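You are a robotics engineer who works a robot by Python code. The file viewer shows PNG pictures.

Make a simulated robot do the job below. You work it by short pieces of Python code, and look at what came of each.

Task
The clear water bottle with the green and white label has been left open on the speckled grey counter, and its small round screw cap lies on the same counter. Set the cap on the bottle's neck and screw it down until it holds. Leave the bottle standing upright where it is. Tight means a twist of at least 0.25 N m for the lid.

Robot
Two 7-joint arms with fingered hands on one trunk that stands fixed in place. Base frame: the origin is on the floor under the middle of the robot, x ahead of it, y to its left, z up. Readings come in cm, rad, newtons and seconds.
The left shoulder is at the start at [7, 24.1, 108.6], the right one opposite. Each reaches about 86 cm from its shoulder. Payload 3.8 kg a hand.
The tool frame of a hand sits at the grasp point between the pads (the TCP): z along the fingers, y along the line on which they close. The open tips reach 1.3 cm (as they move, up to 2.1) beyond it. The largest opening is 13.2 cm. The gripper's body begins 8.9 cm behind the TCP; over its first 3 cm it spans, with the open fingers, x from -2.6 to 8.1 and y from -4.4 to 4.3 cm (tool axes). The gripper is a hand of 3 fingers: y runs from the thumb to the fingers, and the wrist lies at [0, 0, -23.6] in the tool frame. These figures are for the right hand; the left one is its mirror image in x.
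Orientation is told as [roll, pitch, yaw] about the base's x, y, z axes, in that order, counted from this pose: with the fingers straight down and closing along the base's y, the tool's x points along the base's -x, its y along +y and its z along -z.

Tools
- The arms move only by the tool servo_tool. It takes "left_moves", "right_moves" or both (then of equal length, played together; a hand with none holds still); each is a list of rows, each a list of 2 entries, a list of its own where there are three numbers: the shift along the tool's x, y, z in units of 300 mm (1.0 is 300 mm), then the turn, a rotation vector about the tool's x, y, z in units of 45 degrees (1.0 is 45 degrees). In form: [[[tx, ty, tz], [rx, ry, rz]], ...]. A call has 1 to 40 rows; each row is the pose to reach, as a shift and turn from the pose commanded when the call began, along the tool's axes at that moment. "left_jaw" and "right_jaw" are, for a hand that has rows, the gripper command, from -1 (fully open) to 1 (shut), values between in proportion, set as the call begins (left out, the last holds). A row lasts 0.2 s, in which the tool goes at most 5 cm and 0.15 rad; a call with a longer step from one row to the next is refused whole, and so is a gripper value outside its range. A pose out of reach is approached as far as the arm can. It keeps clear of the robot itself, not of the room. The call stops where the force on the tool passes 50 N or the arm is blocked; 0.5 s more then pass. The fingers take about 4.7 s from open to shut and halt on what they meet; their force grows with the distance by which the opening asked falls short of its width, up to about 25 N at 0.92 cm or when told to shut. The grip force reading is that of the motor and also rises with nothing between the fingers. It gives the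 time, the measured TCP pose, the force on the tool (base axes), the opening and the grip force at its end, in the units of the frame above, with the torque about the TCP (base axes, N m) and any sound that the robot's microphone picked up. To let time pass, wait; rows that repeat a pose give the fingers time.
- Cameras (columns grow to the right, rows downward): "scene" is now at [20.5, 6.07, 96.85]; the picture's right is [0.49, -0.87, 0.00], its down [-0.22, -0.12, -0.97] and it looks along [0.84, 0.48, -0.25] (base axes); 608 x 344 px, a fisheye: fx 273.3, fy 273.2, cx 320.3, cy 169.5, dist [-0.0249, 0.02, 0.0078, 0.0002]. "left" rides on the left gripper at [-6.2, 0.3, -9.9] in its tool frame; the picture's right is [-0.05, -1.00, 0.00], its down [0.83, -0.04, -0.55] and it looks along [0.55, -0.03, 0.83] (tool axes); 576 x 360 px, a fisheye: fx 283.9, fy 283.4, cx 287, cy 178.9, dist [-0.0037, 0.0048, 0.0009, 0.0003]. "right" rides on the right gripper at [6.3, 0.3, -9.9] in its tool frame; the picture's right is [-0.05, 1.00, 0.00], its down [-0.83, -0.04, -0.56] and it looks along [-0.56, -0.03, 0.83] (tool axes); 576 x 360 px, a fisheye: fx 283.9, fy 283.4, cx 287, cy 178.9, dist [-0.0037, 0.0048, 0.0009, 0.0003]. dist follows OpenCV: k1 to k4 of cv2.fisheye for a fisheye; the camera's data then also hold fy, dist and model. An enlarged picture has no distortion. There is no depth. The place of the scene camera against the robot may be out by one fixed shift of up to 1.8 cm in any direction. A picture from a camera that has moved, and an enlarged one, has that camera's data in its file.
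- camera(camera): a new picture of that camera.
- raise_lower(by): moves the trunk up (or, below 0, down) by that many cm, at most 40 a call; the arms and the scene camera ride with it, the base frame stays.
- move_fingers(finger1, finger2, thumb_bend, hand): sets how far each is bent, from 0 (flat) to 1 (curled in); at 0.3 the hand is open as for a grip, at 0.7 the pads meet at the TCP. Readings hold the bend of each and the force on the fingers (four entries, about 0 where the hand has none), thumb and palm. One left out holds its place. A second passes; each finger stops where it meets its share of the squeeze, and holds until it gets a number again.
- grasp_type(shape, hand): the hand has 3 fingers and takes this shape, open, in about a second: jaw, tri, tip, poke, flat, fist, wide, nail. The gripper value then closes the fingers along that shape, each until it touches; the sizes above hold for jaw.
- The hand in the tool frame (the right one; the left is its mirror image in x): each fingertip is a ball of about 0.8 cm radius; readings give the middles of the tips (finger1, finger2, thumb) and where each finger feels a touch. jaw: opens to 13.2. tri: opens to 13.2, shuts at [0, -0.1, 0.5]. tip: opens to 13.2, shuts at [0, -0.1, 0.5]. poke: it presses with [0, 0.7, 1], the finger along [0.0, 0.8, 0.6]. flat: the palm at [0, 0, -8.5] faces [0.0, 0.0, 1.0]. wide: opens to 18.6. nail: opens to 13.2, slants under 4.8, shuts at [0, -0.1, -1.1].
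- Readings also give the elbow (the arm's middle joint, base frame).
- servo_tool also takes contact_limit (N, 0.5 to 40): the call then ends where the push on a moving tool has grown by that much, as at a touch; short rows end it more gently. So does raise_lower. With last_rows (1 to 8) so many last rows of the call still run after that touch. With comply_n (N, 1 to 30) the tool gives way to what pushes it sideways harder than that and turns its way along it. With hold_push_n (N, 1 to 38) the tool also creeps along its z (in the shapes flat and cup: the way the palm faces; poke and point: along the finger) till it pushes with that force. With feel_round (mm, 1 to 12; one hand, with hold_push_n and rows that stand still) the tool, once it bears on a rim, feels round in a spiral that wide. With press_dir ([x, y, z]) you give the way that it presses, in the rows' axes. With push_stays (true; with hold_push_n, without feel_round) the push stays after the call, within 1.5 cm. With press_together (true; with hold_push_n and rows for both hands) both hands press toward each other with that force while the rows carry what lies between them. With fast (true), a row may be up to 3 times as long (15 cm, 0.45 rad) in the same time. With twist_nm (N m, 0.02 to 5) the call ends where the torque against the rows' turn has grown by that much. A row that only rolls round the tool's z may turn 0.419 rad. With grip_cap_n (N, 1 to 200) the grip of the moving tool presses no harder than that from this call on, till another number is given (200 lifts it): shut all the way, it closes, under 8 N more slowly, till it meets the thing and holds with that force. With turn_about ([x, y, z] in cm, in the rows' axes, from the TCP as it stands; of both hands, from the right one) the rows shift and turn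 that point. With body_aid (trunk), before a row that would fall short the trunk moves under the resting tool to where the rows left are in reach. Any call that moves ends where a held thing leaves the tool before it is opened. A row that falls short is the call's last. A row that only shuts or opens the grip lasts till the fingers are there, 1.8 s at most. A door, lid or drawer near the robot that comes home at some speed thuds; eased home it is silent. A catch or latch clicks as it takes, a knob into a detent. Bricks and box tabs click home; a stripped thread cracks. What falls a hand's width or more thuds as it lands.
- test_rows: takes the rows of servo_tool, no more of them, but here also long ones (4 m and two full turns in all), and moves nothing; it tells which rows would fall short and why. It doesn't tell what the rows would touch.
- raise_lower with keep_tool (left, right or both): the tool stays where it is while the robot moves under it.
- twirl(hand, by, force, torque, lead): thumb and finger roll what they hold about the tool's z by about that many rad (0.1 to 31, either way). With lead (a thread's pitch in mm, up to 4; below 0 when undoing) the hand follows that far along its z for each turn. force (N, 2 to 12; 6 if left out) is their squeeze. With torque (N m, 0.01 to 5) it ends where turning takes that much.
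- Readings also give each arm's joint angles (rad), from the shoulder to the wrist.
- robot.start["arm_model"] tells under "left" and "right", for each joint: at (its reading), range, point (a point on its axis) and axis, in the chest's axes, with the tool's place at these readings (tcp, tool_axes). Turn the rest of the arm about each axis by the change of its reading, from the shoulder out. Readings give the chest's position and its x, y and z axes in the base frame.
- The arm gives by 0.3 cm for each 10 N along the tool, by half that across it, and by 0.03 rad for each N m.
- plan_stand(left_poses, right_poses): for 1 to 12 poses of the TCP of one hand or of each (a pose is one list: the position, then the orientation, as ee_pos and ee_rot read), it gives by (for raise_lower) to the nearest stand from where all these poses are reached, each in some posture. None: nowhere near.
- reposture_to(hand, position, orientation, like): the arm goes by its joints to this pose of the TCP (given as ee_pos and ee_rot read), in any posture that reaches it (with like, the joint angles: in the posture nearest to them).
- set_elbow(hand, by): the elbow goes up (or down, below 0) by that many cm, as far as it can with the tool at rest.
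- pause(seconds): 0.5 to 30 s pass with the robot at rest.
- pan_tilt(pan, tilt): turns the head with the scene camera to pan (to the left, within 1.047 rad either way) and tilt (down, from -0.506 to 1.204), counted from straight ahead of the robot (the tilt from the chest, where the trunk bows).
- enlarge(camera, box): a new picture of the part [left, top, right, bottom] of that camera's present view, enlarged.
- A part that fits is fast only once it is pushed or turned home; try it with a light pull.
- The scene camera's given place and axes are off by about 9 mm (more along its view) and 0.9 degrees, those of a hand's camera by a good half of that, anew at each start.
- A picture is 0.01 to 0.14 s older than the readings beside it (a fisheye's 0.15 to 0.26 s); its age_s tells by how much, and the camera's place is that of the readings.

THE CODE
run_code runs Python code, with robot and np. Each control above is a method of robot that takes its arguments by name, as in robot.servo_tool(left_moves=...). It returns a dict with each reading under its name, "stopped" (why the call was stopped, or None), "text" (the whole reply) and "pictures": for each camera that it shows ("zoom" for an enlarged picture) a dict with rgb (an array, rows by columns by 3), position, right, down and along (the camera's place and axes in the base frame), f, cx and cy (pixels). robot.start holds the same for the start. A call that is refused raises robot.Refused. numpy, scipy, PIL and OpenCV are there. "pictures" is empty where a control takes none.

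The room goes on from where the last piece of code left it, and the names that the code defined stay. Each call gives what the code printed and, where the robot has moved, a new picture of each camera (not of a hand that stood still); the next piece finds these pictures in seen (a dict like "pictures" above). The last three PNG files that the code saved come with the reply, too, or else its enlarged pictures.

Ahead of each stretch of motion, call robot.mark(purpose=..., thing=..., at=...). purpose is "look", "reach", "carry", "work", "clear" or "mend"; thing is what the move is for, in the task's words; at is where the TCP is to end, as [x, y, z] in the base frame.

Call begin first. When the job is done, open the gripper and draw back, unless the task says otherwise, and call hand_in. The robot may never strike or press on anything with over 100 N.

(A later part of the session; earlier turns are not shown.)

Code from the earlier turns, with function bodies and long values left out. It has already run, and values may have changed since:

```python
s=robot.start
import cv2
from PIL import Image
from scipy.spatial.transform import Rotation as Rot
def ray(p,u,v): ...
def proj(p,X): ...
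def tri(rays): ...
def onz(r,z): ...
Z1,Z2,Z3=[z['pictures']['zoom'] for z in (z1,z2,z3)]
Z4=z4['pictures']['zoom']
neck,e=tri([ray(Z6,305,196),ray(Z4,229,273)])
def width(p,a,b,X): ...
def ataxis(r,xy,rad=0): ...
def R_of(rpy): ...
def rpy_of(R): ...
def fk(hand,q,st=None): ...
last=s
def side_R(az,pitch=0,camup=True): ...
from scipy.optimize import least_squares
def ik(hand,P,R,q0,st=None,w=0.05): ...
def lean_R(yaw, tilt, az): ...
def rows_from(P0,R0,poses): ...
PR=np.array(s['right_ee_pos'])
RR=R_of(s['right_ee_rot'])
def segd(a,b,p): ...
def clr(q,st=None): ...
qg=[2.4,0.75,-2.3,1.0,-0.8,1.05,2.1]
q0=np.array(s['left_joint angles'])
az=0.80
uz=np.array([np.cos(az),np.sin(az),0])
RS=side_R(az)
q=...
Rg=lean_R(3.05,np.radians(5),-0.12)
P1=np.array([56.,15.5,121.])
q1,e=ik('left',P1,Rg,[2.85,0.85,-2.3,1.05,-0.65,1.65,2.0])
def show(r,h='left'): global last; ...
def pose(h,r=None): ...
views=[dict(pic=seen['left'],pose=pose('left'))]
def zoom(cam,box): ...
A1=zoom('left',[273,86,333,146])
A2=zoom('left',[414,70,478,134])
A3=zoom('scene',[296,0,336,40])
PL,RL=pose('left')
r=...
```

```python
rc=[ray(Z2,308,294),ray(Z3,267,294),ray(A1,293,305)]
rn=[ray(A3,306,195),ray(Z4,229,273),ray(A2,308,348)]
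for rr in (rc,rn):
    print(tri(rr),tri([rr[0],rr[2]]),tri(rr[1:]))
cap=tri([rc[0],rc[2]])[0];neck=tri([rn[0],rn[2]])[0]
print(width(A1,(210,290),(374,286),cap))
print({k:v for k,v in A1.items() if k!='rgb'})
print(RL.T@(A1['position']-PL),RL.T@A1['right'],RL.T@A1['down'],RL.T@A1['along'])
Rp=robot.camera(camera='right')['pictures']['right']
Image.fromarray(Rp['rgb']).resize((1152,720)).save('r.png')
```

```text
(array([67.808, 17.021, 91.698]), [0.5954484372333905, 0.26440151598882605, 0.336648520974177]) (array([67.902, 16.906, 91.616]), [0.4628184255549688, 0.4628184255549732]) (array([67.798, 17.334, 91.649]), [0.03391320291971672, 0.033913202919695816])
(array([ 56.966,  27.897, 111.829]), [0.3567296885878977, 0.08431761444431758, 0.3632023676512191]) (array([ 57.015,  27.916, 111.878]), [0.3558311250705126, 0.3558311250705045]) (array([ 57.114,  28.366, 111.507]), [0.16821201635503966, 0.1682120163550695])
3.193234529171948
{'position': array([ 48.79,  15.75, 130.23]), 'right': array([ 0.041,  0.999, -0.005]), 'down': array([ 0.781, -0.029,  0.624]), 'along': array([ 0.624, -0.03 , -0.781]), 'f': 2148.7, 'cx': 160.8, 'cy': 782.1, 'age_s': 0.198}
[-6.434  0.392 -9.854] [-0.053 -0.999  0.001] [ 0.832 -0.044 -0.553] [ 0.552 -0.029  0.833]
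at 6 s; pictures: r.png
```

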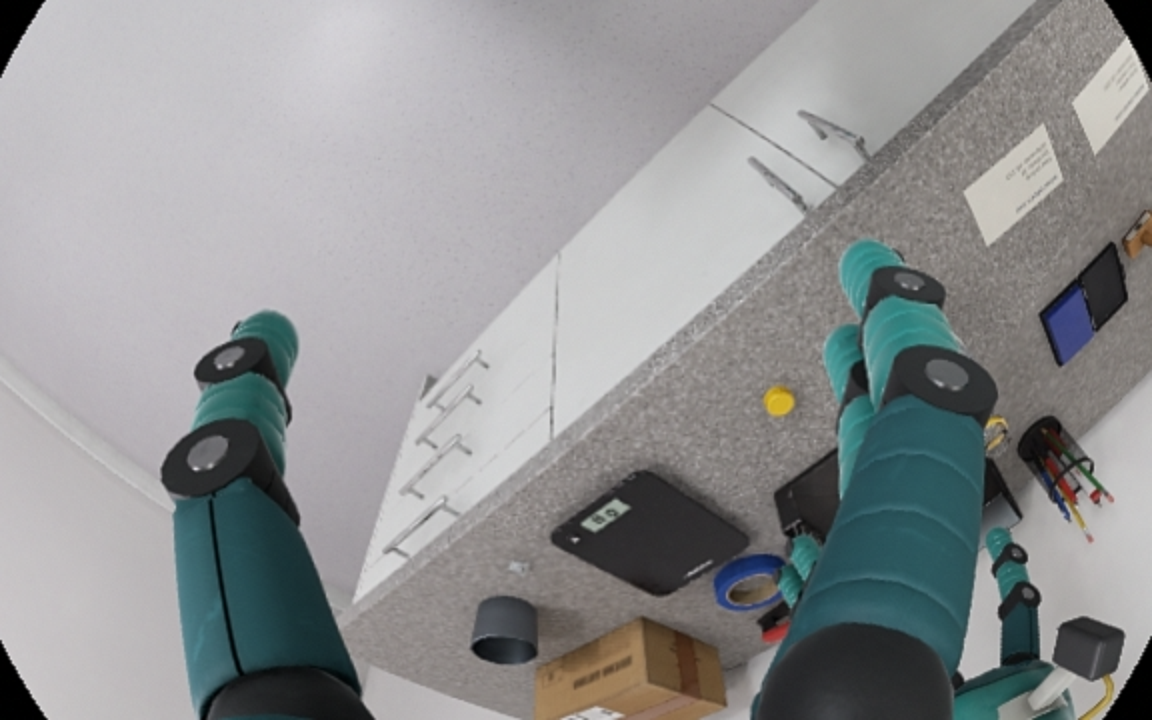

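```python
from scipy.interpolate import CubicSpline
cmd={'left':(P1.copy(),Rg.copy()),'right':(PR.copy(),RR.copy())}
def ease(n):
    t=np.arange(1,n+1)/n;return 0.5*(t*t*(3-2*t))+0.5*t
def path(P0,R0,pts,R1,n):
    W=np.array([P0]+[np.array(p,float) for p in pts]);d=np.r_[0,np.cumsum(np.linalg.norm(np.diff(W,axis=0),axis=1)+1e-6)];d/=d[-1]
    cs=CubicSpline(d,W,bc_type='natural');rv=Rot.from_matrix(R0.T@R1).as_rotvec()
    return [(cs(a),R0@Rot.from_rotvec(rv*a).as_matrix()) for a in ease(n)]
def jaw(op): return float(1-2*op/13.2)
def go(h,pts,R1,n,op=None,**kw):
    P0,R0=cmd[h];ps=path(P0,R0,pts,R1,n)
    a={h+'_moves':rows_from(P0,R0,ps)}
    if op is not None:a[h+'_jaw']=jaw(op)
    r=robot.servo_tool(**a,**kw)
    cmd[h]=ps[-1] if r['stopped'] is None else pose(h,r)
    show(r,h);return r
Rv=R_of([0,0,3.05])
r=go('left',[[62.5,16,112],[67.8,17.3,99.5]],Rv,16,op=4.8)
```

```text
t 9.1 stopped None
   left_ee_pos [67.78, 17.27, 99.64]
   left_ee_rot [-0.005, 0.0, 3.05]
   left_wrist_force [0.0, -0.5, -0.2]
   left_moment [0.03, 0.03, 0.0]
   left_opening 4.8
   left_finger_force 0.0
   left_shape jaw
   left_bend [0.55, 0.55, 0.55]
   left_finger forces [0.0, 0.0, 0.1, 0.0, 0.0, 0.0]
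   left_fingertips [[-1.2, 3.24, 0.5], [1.23, 3.23, 0.57], [0.01, -3.23, 0.37]]
   left_joint angles [2.33, 0.618, -2.063, 0.564, -0.822, 1.573, 1.799]
   left_elbow [39.03, 24.44, 120.92]
   left joints allow a turn about the tool's z of [4.887, -1.222]
   chest position [3.55, -0.1, 109.3]
at 9 s; pictures: scene, left
```

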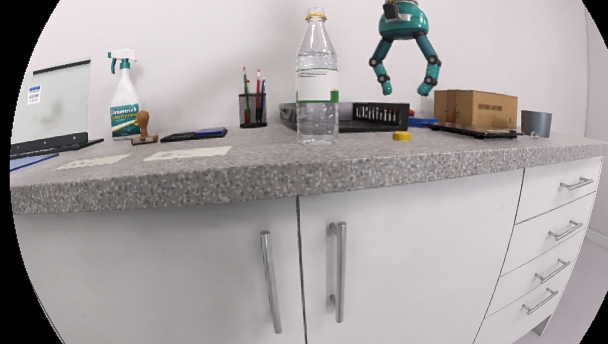

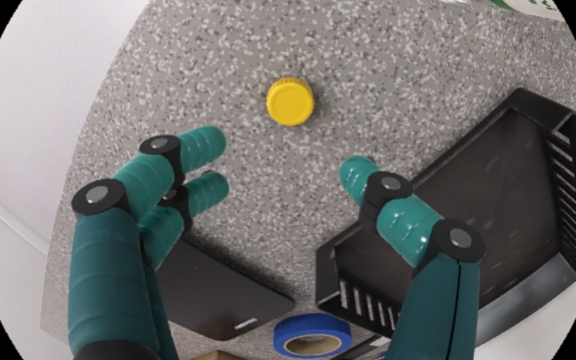

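```python
views.append(dict(pic=seen['left'],pose=pose('left')))
B1=zoom('left',[180,55,400,225]);B2=zoom('scene',[355,55,455,155]);B3=zoom('right',[360,170,520,330])
stB=last
PL,RL=pose('left');tips=PL+np.array(last['left_fingertips'])@RL.T
def draw(p,pts,name,circles=(),spheres=(),scale=1.5):
    im=cv2.resize(np.ascontiguousarray(p['rgb']),None,fx=scale,fy=scale,interpolation=cv2.INTER_CUBIC)
    f=lambda uv:np.round(((uv+0.5)*scale-0.5)*16).astype(np.int32)
    for X in pts:
        cv2.circle(im,tuple(map(int,f(proj(p,X)[0]))),32,(255,0,0),-1,cv2.LINE_AA,4)
    a=np.linspace(0,2*np.pi,90)
    cs=[(c[0],c[1],c[2] if len(c)>2 else np.array([0,0,1.])) for c in circles]+[(c,r,(c-p['position'])/np.linalg.norm(c-p['position'])) for c,r in spheres]
    for c,r,n in cs:
        e1=np.cross(n,[0,1,0.]);e1/=np.linalg.norm(e1);e2=np.cross(n,e1)
        cv2.polylines(im,[f(proj(p,np.array(c)+r*(np.outer(np.cos(a),e1)+np.outer(np.sin(a),e2))))],True,(255,0,255),1,cv2.LINE_AA,4)
    Image.fromarray(im).save(name)
cap=np.array([67.8,17.33,91.65])
for p,n in((B1,'a.png'),(B2,'b.png'),(B3,'c.png')):
    draw(p,[cap],n,circles=[(cap,1.55),(cap-[0,0,1.33],1.6)],spheres=[(t,0.8) for t in tips])
print(RL.T@(B1['position']-PL))
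```

```text
[-6.296  0.389 -9.812]
at 9 s; pictures: a.png, b.png, c.png
```

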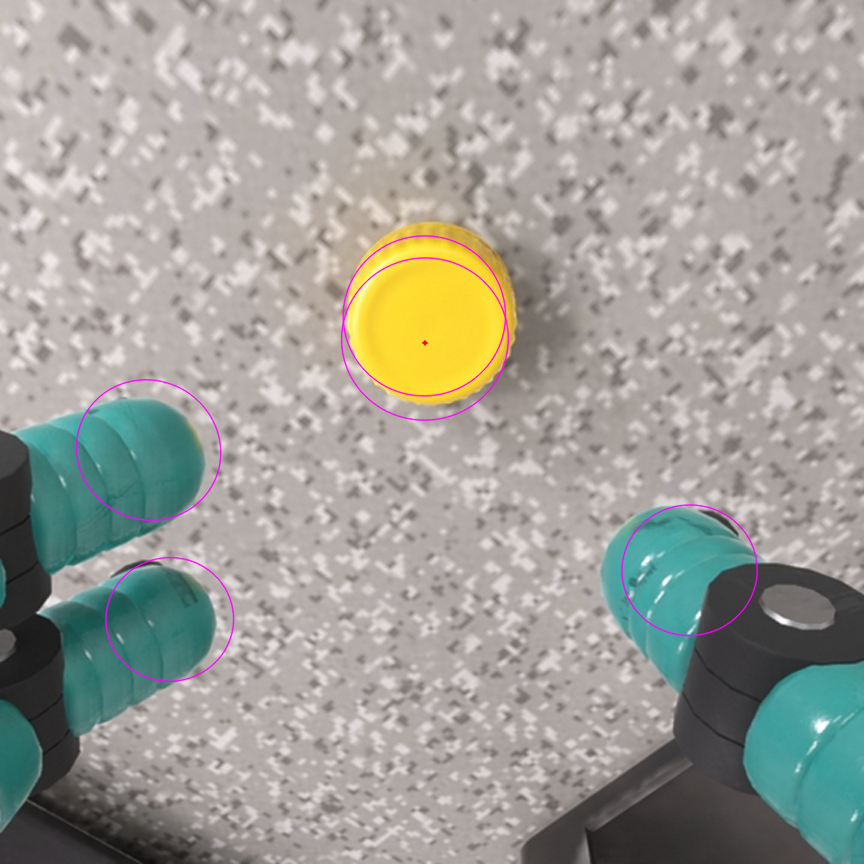

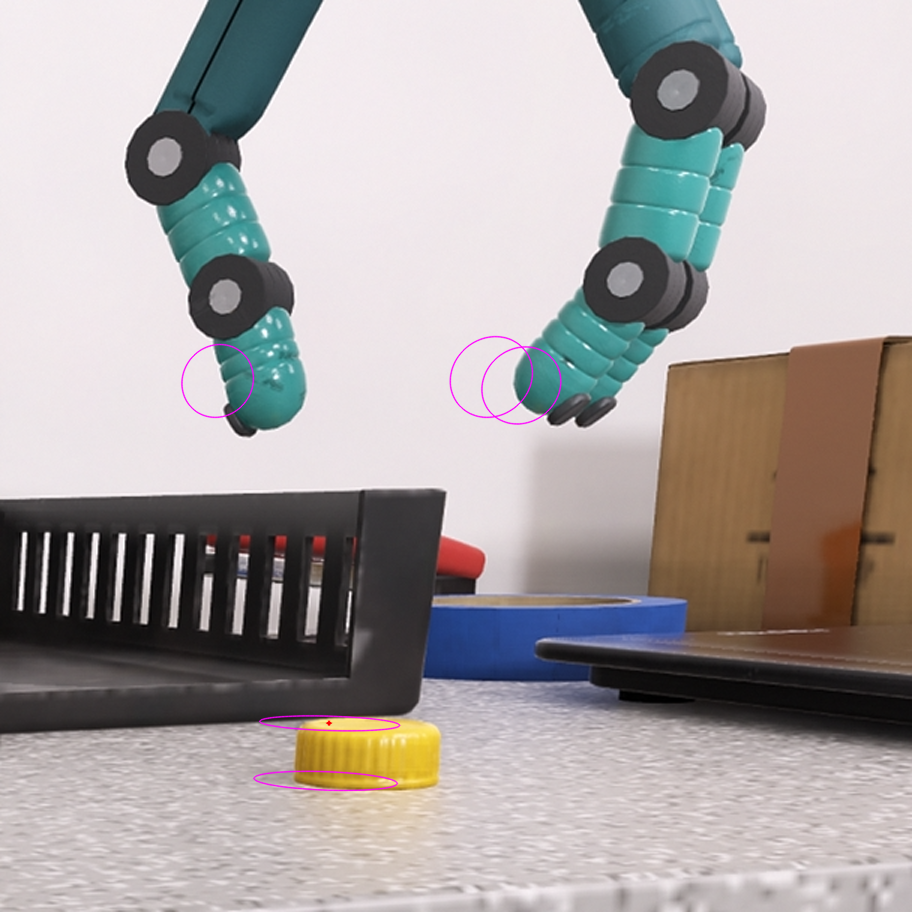

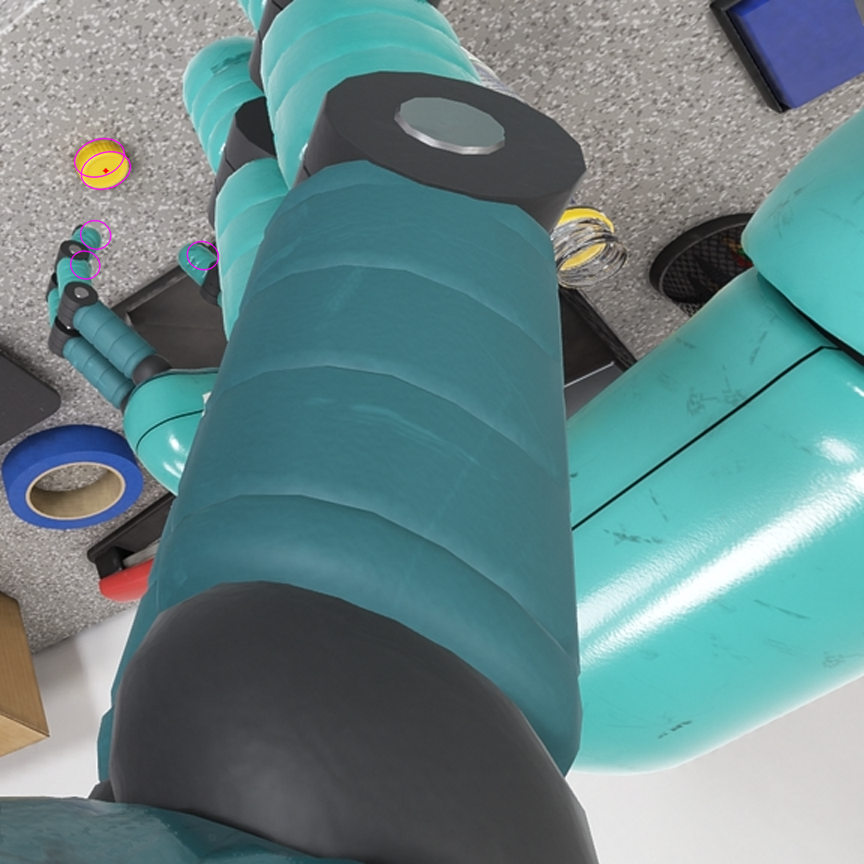

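```python
def corr(p,c):
    q=dict(p);Rc=np.stack([p['right'],p['down'],p['along']],1)
    q['position']=p['position']+Rc@c[:3];Rn=Rc@Rot.from_rotvec(c[3:]).as_matrix()
    q['right'],q['down'],q['along']=Rn.T;return q
u=lambda x,y:((x+.5)/1.5-.5,(y+.5)/1.5-.5)
obs=[('scene',Z2,'cap',(308,294),.08),('right',Z3,'cap',(267,294),.12),('left',A1,'cap',(293,305),.12),('left',B1,'cap',u(431,323),.08),('scene',B2,'cap',u(369,726),.08),
 ('scene',A3,'neck',(306,195),.08),('right',Z4,'neck',(229,273),.12),('left',A2,'neck',(308,348),.1),
 ('left',B1,tips[0],u(136,465),.1),('left',B1,tips[1],u(155,624),.1),('left',B1,tips[2],u(671,577),.1),
 ('scene',B2,tips[0],u(549,381),.12),('scene',B2,tips[2],u(265,390),.12),('right',B3,tips[0],u(90,237),.15),('right',B3,tips[2],u(195,257),.15)]
def solve(obs,verbose=True):
    def f(x):
        C={'scene':x[0:6],'left':x[6:12],'right':x[12:18]};X={'cap':x[18:21],'neck':x[21:24]};res=[]
        for cam,p,t,uv,sg in obs:
            P=X[t] if isinstance(t,str) else t
            q=corr(p,C[cam]);o,d=ray(q,*uv);v=P-o;res+=list((v-(v@d)*d)/sg)
        res+=list(C['scene']/[.5,.5,.8,.009,.009,.009])+list(C['left']/[.3,.3,.4,.005,.005,.005])+list(C['right']/[.3,.3,.4,.005,.005,.005])
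        return np.array(res)
    r=least_squares(f,np.r_[np.zeros(18),cap,neck]);sd=np.sqrt(np.diag(np.linalg.inv(r.jac.T@r.jac)));x=r.x
    print('cost',r.cost);print(x[:18].reshape(3,6));print('cap',x[18:21],sd[18:21]);print('neck',x[21:],sd[21:])
    return {'scene':x[0:6],'left':x[6:12],'right':x[12:18]},x[18:21],x[21:24]
CC,cap,neck=solve(obs)
print('cap h',width(B2,u(367,732),u(367,790),cap),'w',width(B2,u(295,760),u(439,760),cap))
q,e=ik('left',np.r_[cap[:2],91.7],Rv,last['left_joint angles']);print(q,e,clr(q),clr(last['left_joint angles']))
pts=fk('left',last['left_joint angles'])[2]
draw(corr(B3,CC['right']),[neck],'c.png',spheres=[(pts[4]+a*(pts[5]-pts[4]),4.0) for a in(0,.25,.5,.75)])
```

```text
cost 5.2876073081737545
[[-0.54  -0.218  0.661  0.004 -0.01   0.001]
 [ 0.135 -0.055  0.063  0.003  0.001 -0.001]
 [ 0.107 -0.104 -0.284  0.002  0.002 -0.001]]
cap [67.325 17.536 91.918] [0.113 0.074 0.12 ]
neck [ 56.78   28.373 111.776] [0.151 0.151 0.165]
cap h 1.3131704579699077 w 3.1362618750365874
[ 2.262  0.679 -2.083  0.773 -0.846  1.377  1.873] 0.00012410489064482652 8.6 13.3
at 9 s; pictures: c.png
```

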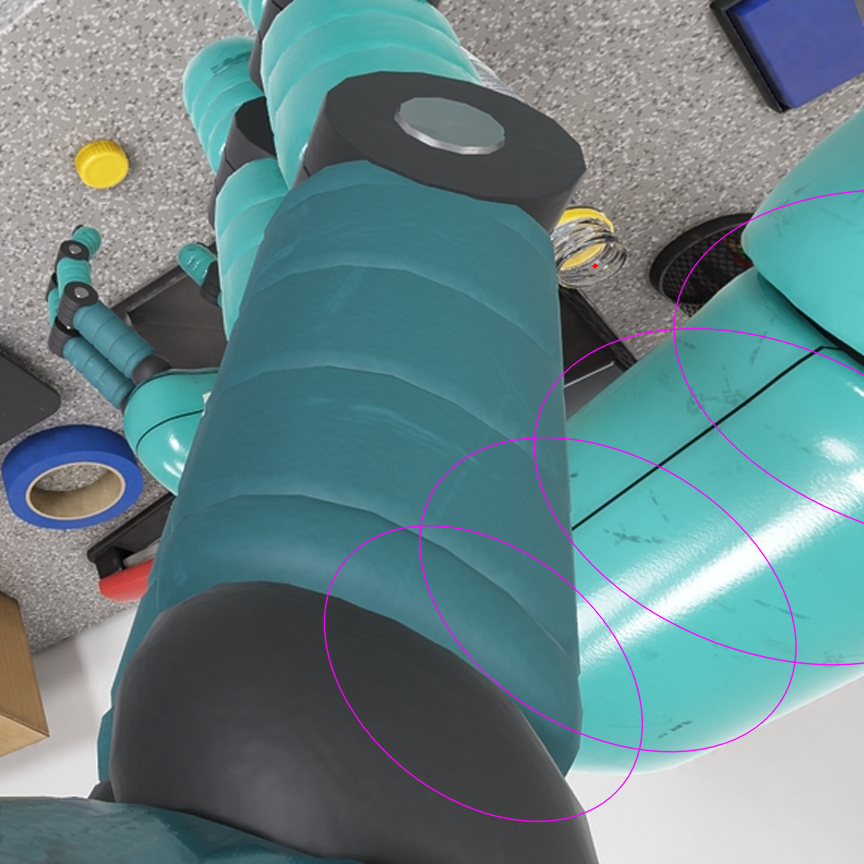

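```python
Pg=np.r_[cap[:2],0]-Rv@[0,0.14,0]
r=go('left',[[Pg[0],Pg[1],92.45]],Rv,8)
views.append(dict(pic=robot.camera(camera='left')['pictures']['left'],pose=pose('left')))
C1=zoom('left',[190,85,390,245]);C2=zoom('scene',[375,105,431,155])
PL,RL=pose('left');tipsC=PL+np.array(last['left_fingertips'])@RL.T
for p,c,n in((C1,'left','a.png'),(C2,'scene','b.png')):
    draw(corr(p,CC[c]),[cap],n,circles=[(cap,1.5),(cap-[0,0,1.31],1.58)],spheres=[(t,0.8) for t in tipsC])
```

```text
t 10.9 stopped None
   left_ee_pos [67.39, 17.6, 92.41]
   left_ee_rot [-0.002, 0.002, 3.05]
   left_wrist_force [-0.2, 0.4, 0.2]
   left_moment [0.01, 0.0, 0.03]
   left_opening 4.82
   left_finger_force 0.0
   left_shape jaw
   left_bend [0.55, 0.55, 0.55]
   left_finger forces [0.1, 0.1, 0.0, 0.0, 0.0, 0.0]
   left_fingertips [[-1.2, 3.24, 0.5], [1.23, 3.23, 0.57], [0.01, -3.23, 0.37]]
   left_joint angles [2.267, 0.681, -2.072, 0.771, -0.857, 1.389, 1.876]
   left_elbow [39.05, 26.92, 119.24]
   left joints allow a turn about the tool's z of [4.887, -1.222]
   chest position [3.51, -0.09, 109.3]
at 11 s; pictures: scene, left, a.png, b.png
```

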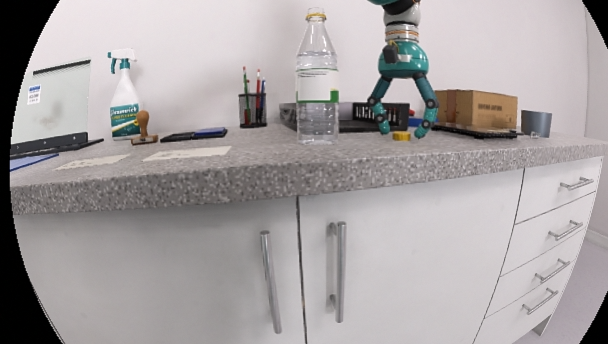

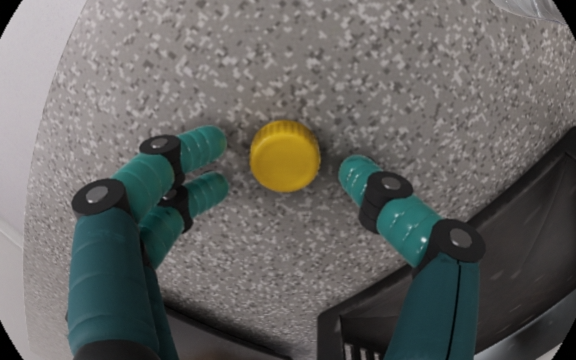

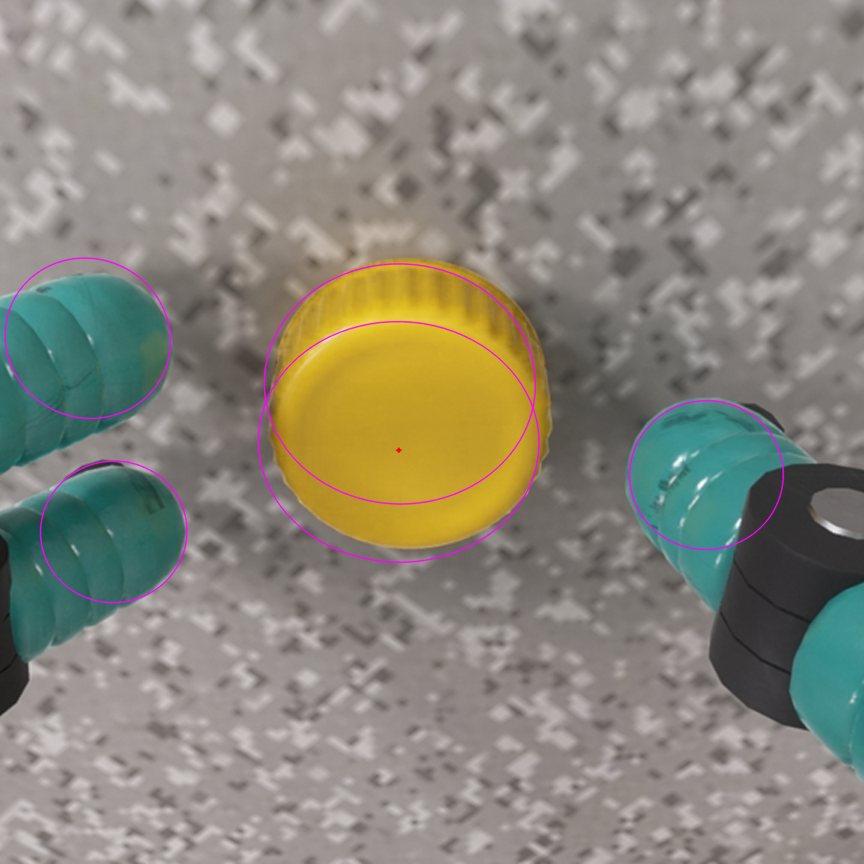

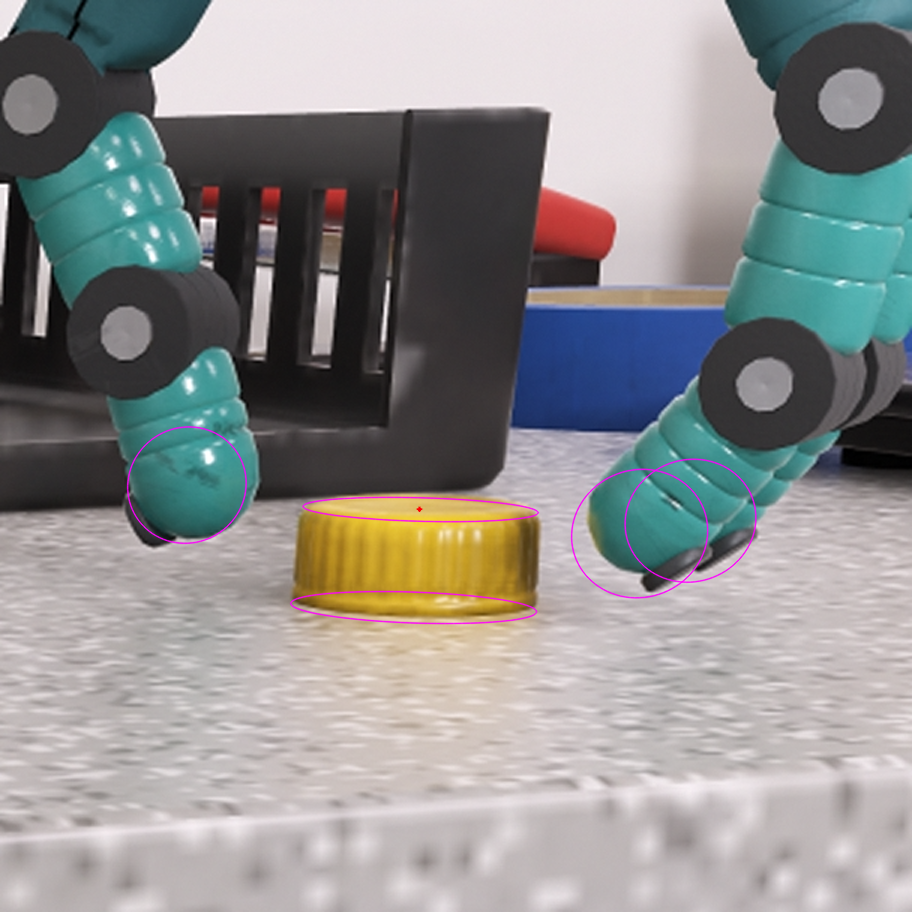

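```python
P0,R0_=cmd['left'];print(P0)
r=go('left',[[P0[0]-0.15,P0[1]+0.12,91.85]],Rv,6,contact_limit=2.0)
D2=zoom('scene',[375,105,431,155])
```

```text
[67.338 17.676 92.45 ]
t 12.1 stopped stopped in row 3 (left hand): the force on the tool changed by as much as was asked; the commanded pose now lies on the row's line, as far along as the tool got
   left_ee_pos [67.35, 17.65, 92.41]
   left_ee_rot [-0.002, 0.002, 3.05]
   left_wrist_force [-0.6, -0.2, 0.3]
   left_moment [0.0, 0.0, 0.01]
   left_opening 4.84
   left_finger_force 0.0
   left_shape jaw
   left_bend [0.55, 0.55, 0.55]
   left_finger forces [0.5, 0.3, 0.0, 0.1, 0.0, 0.0]
   left_fingertips [[-1.2, 3.24, 0.5], [1.23, 3.23, 0.57], [0.01, -3.23, 0.37]]
   left_touch [[-1.31, 3.22, 1.39], None, None]
   left_joint angles [2.267, 0.684, -2.072, 0.775, -0.857, 1.388, 1.878]
   left_elbow [38.95, 27.08, 119.66]
   left joints allow a turn about the tool's z of [4.887, -1.222]
   chest position [3.51, -0.09, 109.3]
   stopped in row 3 (left hand) the force on the tool changed by as much as was asked; the commanded pose now lies on the row's line, as far along as the tool got
at 12 s; pictures: scene, 071_zoom.png
```

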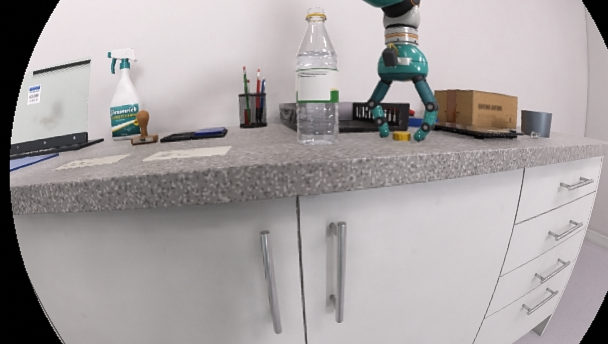

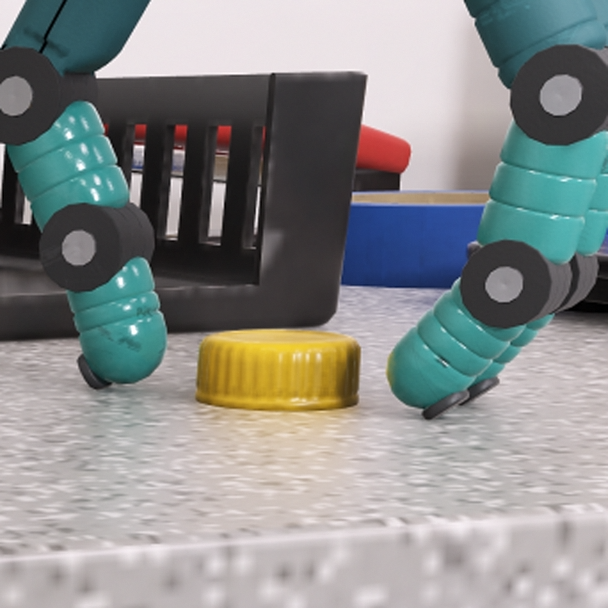

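```python
cmd['left']=(np.array([67.30,17.70,92.32]),Rv)
Z=[[0,0,0],[0,0,0]]
r=robot.servo_tool(left_moves=[Z],left_jaw=1.0,grip_cap_n=12);show(r)
E1=zoom('left',[190,85,390,245]);E2=zoom('scene',[375,105,431,155])
stE=last
```

```text
t 13.7 stopped None
   left_ee_pos [67.36, 17.61, 92.4]
   left_ee_rot [-0.002, 0.002, 3.05]
   left_wrist_force [0.7, -1.2, -0.2]
   left_mean force [-0.05, 0.14, 0.59]
   left_moment [-0.02, -0.01, -0.03]
   left_opening 2.45
   left_finger_force 10.2
   left_shape jaw
   left_bend [0.62, 0.63, 0.63]
   left_finger forces [5.4, 4.8, 0.1, 0.0, 9.2, 0.0]
   left_fingertips [[-1.2, 2.13, 0.57], [1.09, 1.8, 0.52], [0.05, -1.96, 0.4]]
   left_touch [[-0.9, 1.59, 0.5], [0.82, 1.52, 0.53], [-0.11, -1.27, 0.29]]
   left_joint angles [2.269, 0.682, -2.073, 0.775, -0.857, 1.388, 1.878]
   left_elbow [38.95, 27.08, 119.66]
   left joints allow a turn about the tool's z of [4.887, -1.222]
   chest position [3.51, -0.09, 109.3]
at 14 s; pictures: scene, left, 074_zoom.png, 075_zoom.png
```

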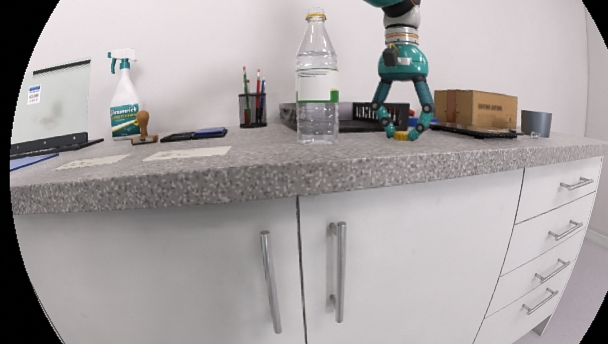

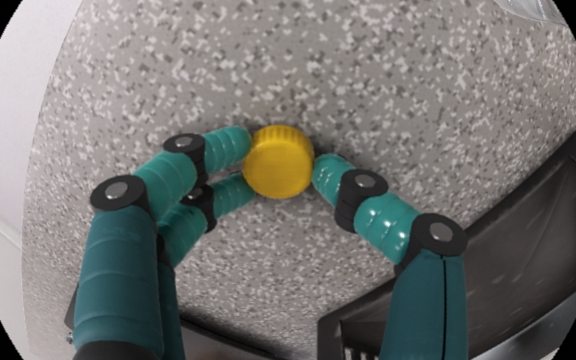

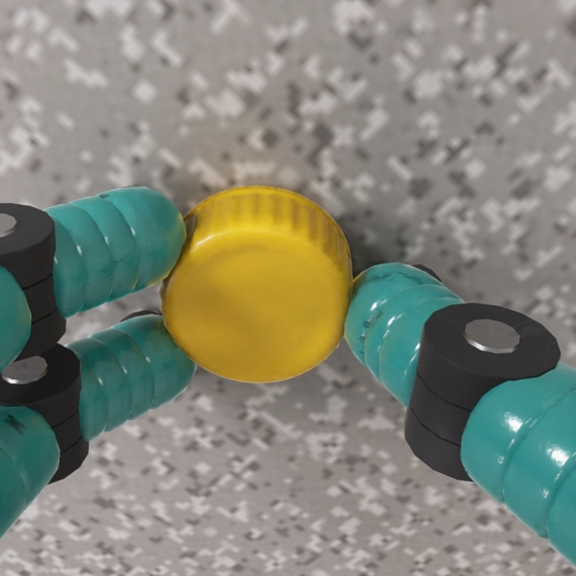

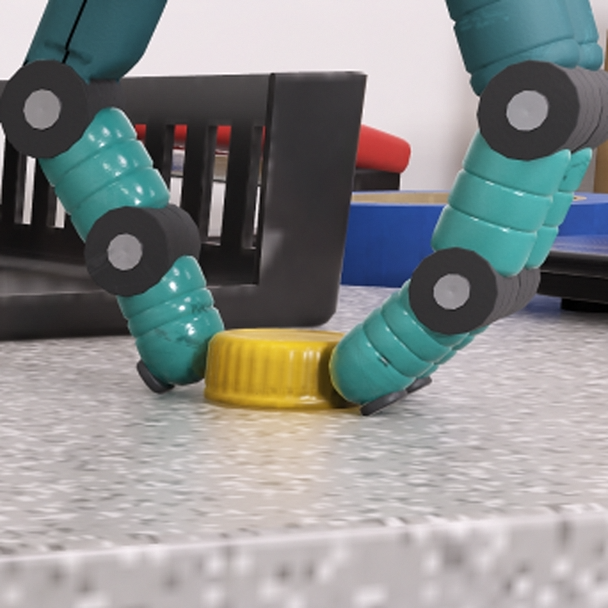

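```python
obs+= [('left',C1,'cap',u(409,433),.06),('scene',C2,'cap',u(420,507),.06),('scene',C2,tipsC[0],u(651,515),.1),('scene',C2,tipsC[2],u(196,477),.1)]
CC,cap,neck=solve(obs)
az=0.85;uz=np.array([np.cos(az),np.sin(az),0])
for pitch in (0,0.15):
  RS=side_R(az,pitch);G=np.r_[neck[:2],99.5]
  for back in(13,0):
    for qq in ([1.2,0.2,-1.0,2.0,-0.2,-1.0,2.4],):
        q,e=ik('right',G-back*RS[:,2],RS,qq);print(pitch,back,q,round(e,2),fk('right',q)[2][[3,4,5]].round(1).tolist())
RS=side_R(az,0)
qr0=np.array(last['right_joint angles']);qr1,e=ik('right',G-12*uz+[0,0,1.0],RS,[1.2,0.2,-1.0,2.0,-0.2,-1.0,2.4])
ps=[]
for a in np.linspace(0,1,11):
    p,R,pts=fk('right',qr0+(qr1-qr0)*a);ps.append((p,R));print(round(a,1),p,R[:,2],R[:,0],pts[3],pts[5])
print(robot.test_rows(right_moves=rows_from(*cmd['right'],ps[1:]+[(G,RS)]))['text'])
```

```text
cost 8.927375860348908
[[-0.682 -0.094  0.381  0.005 -0.011  0.007]
 [ 0.117 -0.005 -0.025  0.006  0.002 -0.   ]
 [ 0.086 -0.114 -0.406  0.003  0.003 -0.   ]]
cap [67.28  17.615 91.794] [0.089 0.052 0.074]
neck [ 56.71   28.405 111.852] [0.144 0.148 0.156]
0 13 [ 1.169  0.327 -0.899  2.083 -0.171 -0.876  2.434] 0.0 [[30.7, -25.9, 86.2], [32.9, -16.7, 89.4], [32.5, 0.9, 99.5]]
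0 0 [ 1.387  0.103 -0.866  1.526 -0.179 -0.633  2.486] 0.0 [[33.5, -16.9, 90.6], [37.5, -7.9, 92.2], [41.1, 10.6, 99.5]]
0.15 13 [ 1.31   0.328 -0.852  2.113  0.079 -1.097  2.366] 0.0 [[33.8, -24.6, 89.8], [35.2, -15.6, 93.9], [32.8, 1.2, 105.0]]
0.15 0 [ 1.483  0.132 -0.876  1.547  0.064 -0.79   2.384] 0.0 [[35.3, -16.8, 93.4], [38.9, -7.7, 95.4], [41.3, 10.8, 103.0]]
0.0 [ 37.06   -3.173 126.25 ] [-0.001  0.001 -1.   ] [-1.     0.002  0.001] [ 26.4   -28.21  137.468] [ 37.089  -3.191 149.887]
0.1 [ 37.511   4.552 120.117] [-0.133  0.206 -0.97 ] [-0.987 -0.123  0.109] [ 30.519 -26.999 134.106] [ 40.655  -0.316 143.034]
0.2 [ 36.202  11.607 115.543] [-0.284  0.412 -0.866] [-0.953 -0.219  0.209] [ 34.11 -26.05 129.97] [ 42.919   1.884 136.015]
0.3 [ 34.221  17.675 112.985] [-0.411  0.602 -0.685] [-0.912 -0.28   0.301] [ 37.017 -25.356 125.174] [ 43.943   3.461 129.177]
0.4 [ 32.736  22.492 112.321] [-0.471  0.762 -0.444] [-0.867 -0.307  0.393] [ 39.108 -24.9   119.859] [ 43.877   4.477 122.81 ]
0.5 [ 32.672  25.855 112.868] [-0.434  0.883 -0.18 ] [-0.815 -0.299  0.495] [ 40.282 -24.652 114.191] [ 42.932   4.992 117.128]
0.6 [ 34.452  27.631 113.574] [-0.292  0.955  0.056] [-0.745 -0.263  0.613] [ 40.475 -24.574 108.351] [ 41.356   5.063 112.255]
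0.7 [ 37.876  27.767 113.313] [-0.064  0.975  0.215] [-0.638 -0.206  0.742] [ 39.66  -24.623 102.527] [ 39.396   4.734 108.228]
0.8 [ 42.17   26.315 111.208] [0.207 0.943 0.262] [-0.479 -0.136  0.867] [ 37.85  -24.746  96.908] [ 37.276   4.039 105.002]
0.9 [ 46.205  23.435 106.869] [0.467 0.865 0.186] [-0.264 -0.064  0.962] [ 35.095 -24.891  91.677] [ 35.17    3.    102.472]
1.0 [ 48.79   19.389 100.5  ] [0.66  0.751 0.   ] [ 0. -0.  1.] [ 31.483 -25.003  86.999] [ 33.189   1.633 100.491]
right hand would fall short: row 3, 4, 5, 6, 7, 8, 9, 10 (row 3: the arm would meet the other arm; short by 3.7 cm and 0.157 rad; another posture of the arm reaches the last pose; with body_aid the robot looks for a place from which the rows are in reach)
right fingertips at the last pose, as now bent (base frame): [[62.7, 23.9, 100.8], [62.7, 23.9, 98.4], [51.5, 33.7, 99.6]]
at 14 s; pictures: scene
```

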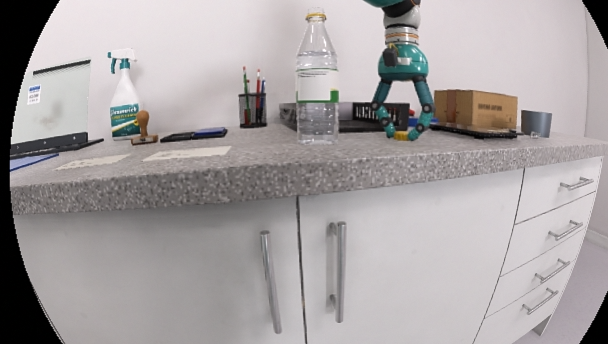

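```python
capT=np.array([-0.07,0.30,1.42])
Rn=R_of([0,0,3.95])
Ph=np.r_[(neck-Rn@capT)[:2],118.0]
N=36
P0,R0_=cmd['left']
def sm(t): t=np.clip(t,0,1);return t*t*(3-2*t)
W=np.array([P0,[67.1,17.7,96],[66,18.2,106],[62.5,21.5,115.5],Ph]);d=np.r_[0,np.cumsum(np.linalg.norm(np.diff(W,axis=0),axis=1))];cs=CubicSpline(d/d[-1],W,bc_type='natural')
Lp=[];Rp_=[]
Ppre=G-11*uz+[0,0,0.3]
qr1,e=ik('right',Ppre,RS,[1.2,0.2,-1.0,2.0,-0.2,-1.0,2.4])
pa=fk('right',qr0)[0]
for i in range(1,N+1):
    t=i/N;a=sm(i/24)
    Lp.append((cs(a),R_of([0,0,3.05+0.9*sm((i-4)/20)])))
    b=0.6*sm(t)+0.4*t
    p,R,_=fk('right',qr0+(qr1-qr0)*b);p=p+(cmd['right'][0]-pa)*(1-b)
    Rp_.append((0.6*p+0.4*(cmd['right'][0]*(1-b)+Ppre*b),R))
Rp_[-1]=(Ppre,RS)
for (p,R),(p2,R2) in list(zip(Lp,Rp_))[2::3]: print(p,p2,(p2+R2@[0,8.2,1]).round(1),(p2+R2@[0,-8.4,1]).round(1))
print(max(np.linalg.norm(Rot.from_matrix(a[1].T@b[1]).as_rotvec()) for a,b in zip(Rp_,Rp_[1:])))
LM=rows_from(*cmd['left'],Lp);RM=rows_from(*cmd['right'],Rp_)
print(robot.test_rows(left_moves=LM+[LM[-1]],right_moves=RM+rows_from(*cmd['right'],[(G,RS)]))['text'])
```

```text
[67.224 17.698 93.785] [ 37.565  -0.571 124.192] [ 37.1   7.7 124. ] [ 37.9  -8.8 122.4]
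[66.996 17.711 97.616] [ 37.876   3.034 121.201] [ 36.9  11.2 122.2] [ 38.6  -4.8 118.2]
[ 66.472  17.907 102.993] [ 37.685   7.292 118.056] [ 36.6  15.  120.8] [ 38.3   0.2 113.5]
[ 65.265  18.757 109.345] [ 37.112  11.713 115.43 ] [ 36.5  18.6 119.9] [ 36.9   5.8 109.4]
[ 63.039  20.909 114.798] [ 36.719  15.783 113.735] [ 37.5  21.4 119.8] [ 35.   11.6 106.6]
[ 60.049  24.366 117.196] [ 37.215  19.054 112.822] [ 39.9  23.  119.6] [ 33.6  16.8 105.5]
[ 57.531  27.442 117.843] [ 38.96   21.235 112.029] [ 43.7  23.2 118.5] [ 33.5  21.1 105.5]
[ 56.542  28.662 118.   ] [ 41.678  22.261 110.613] [ 48.   22.4 115.9] [ 35.1  24.1 105.7]
[ 56.542  28.662 118.   ] [ 44.628  22.304 108.25 ] [ 51.9  20.7 111.9] [ 37.7  25.9 105. ]
[ 56.542  28.662 118.   ] [ 47.074  21.708 105.212] [ 54.5  18.7 107.3] [ 40.4  26.6 103.5]
[ 56.542  28.662 118.   ] [ 48.66   20.869 102.158] [ 55.8  16.8 102.9] [ 42.5  26.6 101.5]
[ 56.542  28.662 118.   ] [49.45 20.14 99.8 ] [56.3 15.5 99.8] [43.8 26.4 99.8]
0.11475707505100316
every row is in reach
left fingertips at the last pose, as now bent (base frame): [[57.3, 26.3, 117.6], [58.8, 28.2, 117.6], [55.1, 30.0, 117.7]]
right fingertips at the last pose, as now bent (base frame): [[62.7, 23.9, 100.8], [62.7, 23.9, 98.4], [51.5, 33.7, 99.6]]
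at 14 s; pictures: scene
```

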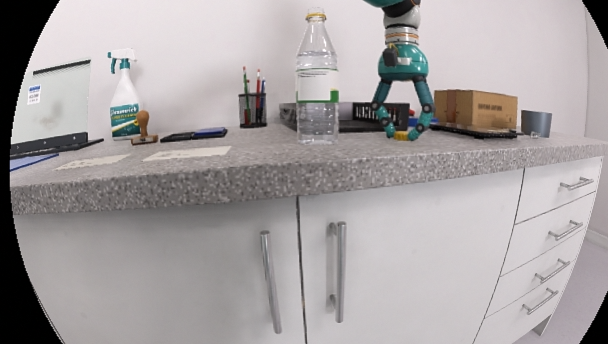

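```python
robot.mark(purpose='carry',thing='screw cap',at=[float(x) for x in Ph])
r=robot.servo_tool(left_moves=LM,right_moves=RM)
show(r,'left');show(r,'right')
if r['stopped'] is None: cmd['left']=Lp[-1];cmd['right']=Rp_[-1]
stF=last
F1=zoom('left',[190,50,390,230]);F2=zoom('scene',[286,0,346,50])
```

```text
t 21.3 stopped None
   left_ee_pos [56.58, 28.69, 118.07]
   left_ee_rot [0.0, -0.002, -2.337]
   left_wrist_force [0.2, 0.8, 0.6]
   left_moment [0.05, 0.01, 0.01]
   left_opening 2.52
   left_finger_force 8.5
   left_shape jaw
   left_bend [0.62, 0.63, 0.63]
   left_finger forces [4.5, 3.7, 0.0, 0.1, 7.6, 0.0]
   left_fingertips [[-1.2, 2.13, 0.57], [1.09, 1.8, 0.52], [0.05, -1.96, 0.4]]
   left_touch [[-0.86, 1.58, 0.38], [0.78, 1.36, 0.56], [-0.08, -1.47, 0.31]]
   left_joint angles [2.765, 1.052, -2.136, 0.965, -0.85, 1.817, 2.7]
   left_elbow [28.94, 35.56, 132.48]
   left joints allow a turn about the tool's z of [5.76, -0.349]
   chest position [3.51, -0.09, 109.33]
t 21.3 stopped None
   right_ee_pos [49.58, 20.18, 99.92]
   right_ee_rot [3.107, 1.568, 0.813]
   right_wrist_force [0.2, 0.4, 0.4]
   right_moment [-0.02, 0.01, -0.03]
   right_opening 13.2
   right_finger_force 0.1
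   right_shape jaw
   right_bend [0.3, 0.3, 0.3]
   right_finger forces [0.0, 0.0, 0.0, 0.0, 0.1, 0.0]
   right_fingertips [[1.19, 7.35, 0.52], [-1.19, 7.38, 0.52], [0.02, -7.48, 0.43]]
   right_joint angles [1.216, 0.305, -0.906, 2.005, -0.173, -0.848, 2.464]
   right_elbow [31.85, -24.75, 87.48]
   right joints allow a turn about the tool's z of [1.571, -6.283]
   chest position [3.51, -0.09, 109.33]
at 21 s; pictures: scene, right, left, 082_zoom.png, 083_zoom.png
```

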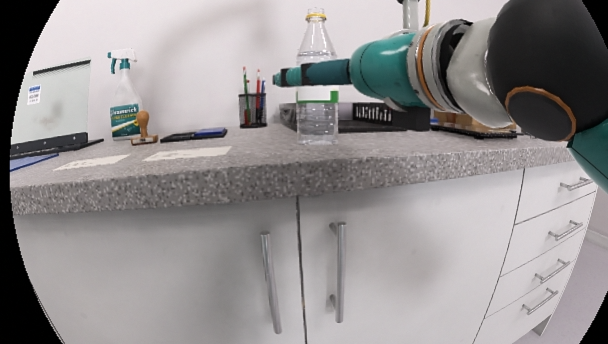

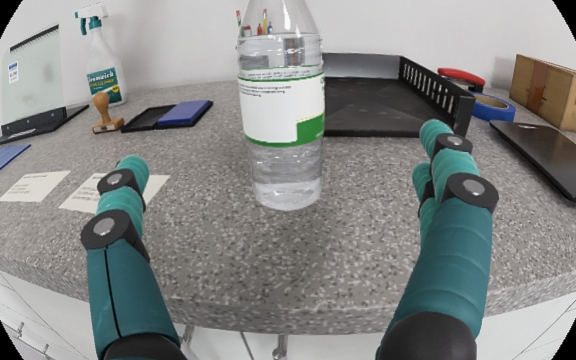

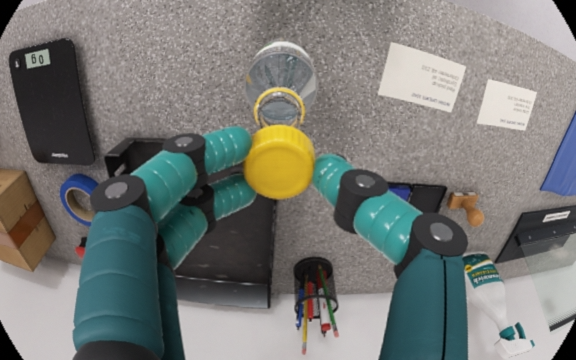

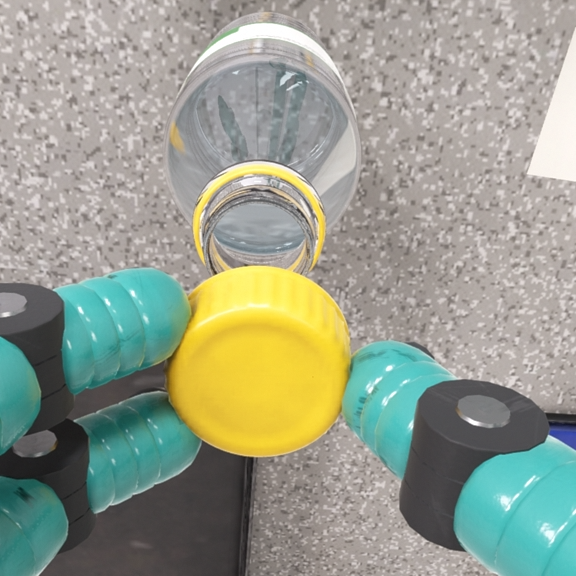

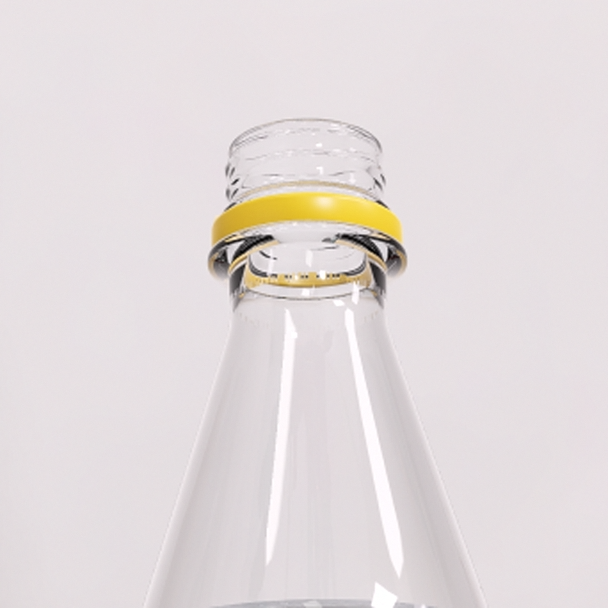

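```python
robot.mark(purpose='look',thing="bottle's neck and cap",at=[float(x) for x in Ph])
r=robot.pan_tilt(pan=0.517,tilt=-0.15);last=r;print(r['head pan, tilt'],r['time_s'])
Sp=robot.camera(camera='scene')['pictures']['scene'];print({k:v for k,v in Sp.items() if k!='rgb'})
c=proj(corr(Sp,CC['scene']),neck+[0,0,3])[0];print(c)
G2=zoom('scene',[int(c[0]-42),int(c[1]-42),int(c[0]+42),int(c[1]+42)])
G3=zoom('right',[90,0,480,260])
PL,RL=pose('left');tipsG=PL+np.array(last['left_fingertips'])@RL.T
PR_,RR_=pose('right');tipsR=PR_+np.array(last['right_fingertips'])@RR_.T
cb=PL+RL@capT
draw(corr(G2,CC['scene']),[neck],'a.png',circles=[(neck,1.25),(cb,1.58)],spheres=[(t,.8) for t in tipsG])
draw(corr(G3,CC['right']),[],'b.png',circles=[(np.r_[neck[:2],z],3.26) for z in(96.7,101.7)],spheres=[(t,.8) for t in tipsR])
draw(corr(F1,CC['left']),[neck],'c.png',circles=[(neck,1.25),(neck-[0,0,1.35],1.59),(cb,1.58),(cb+[0,0,1.2],1.5)])
```

```text
[0.517, 0.002] 22.4
{'position': array([20.3 ,  5.96, 99.91]), 'right': array([ 0.493, -0.87 ,  0.   ]), 'down': array([-0.002, -0.001, -1.   ]), 'along': array([ 0.87 ,  0.493, -0.002]), 'f': 273.3, 'cx': 320.3, 'cy': 169.5, 'fy': 273.2, 'dist': array([-0.025,  0.02 ,  0.008,  0.   ]), 'model': 'fisheye', 'age_s': 0.251}
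[317.187  78.383]
at 22 s; pictures: scene, right, a.png, b.png, c.png
```

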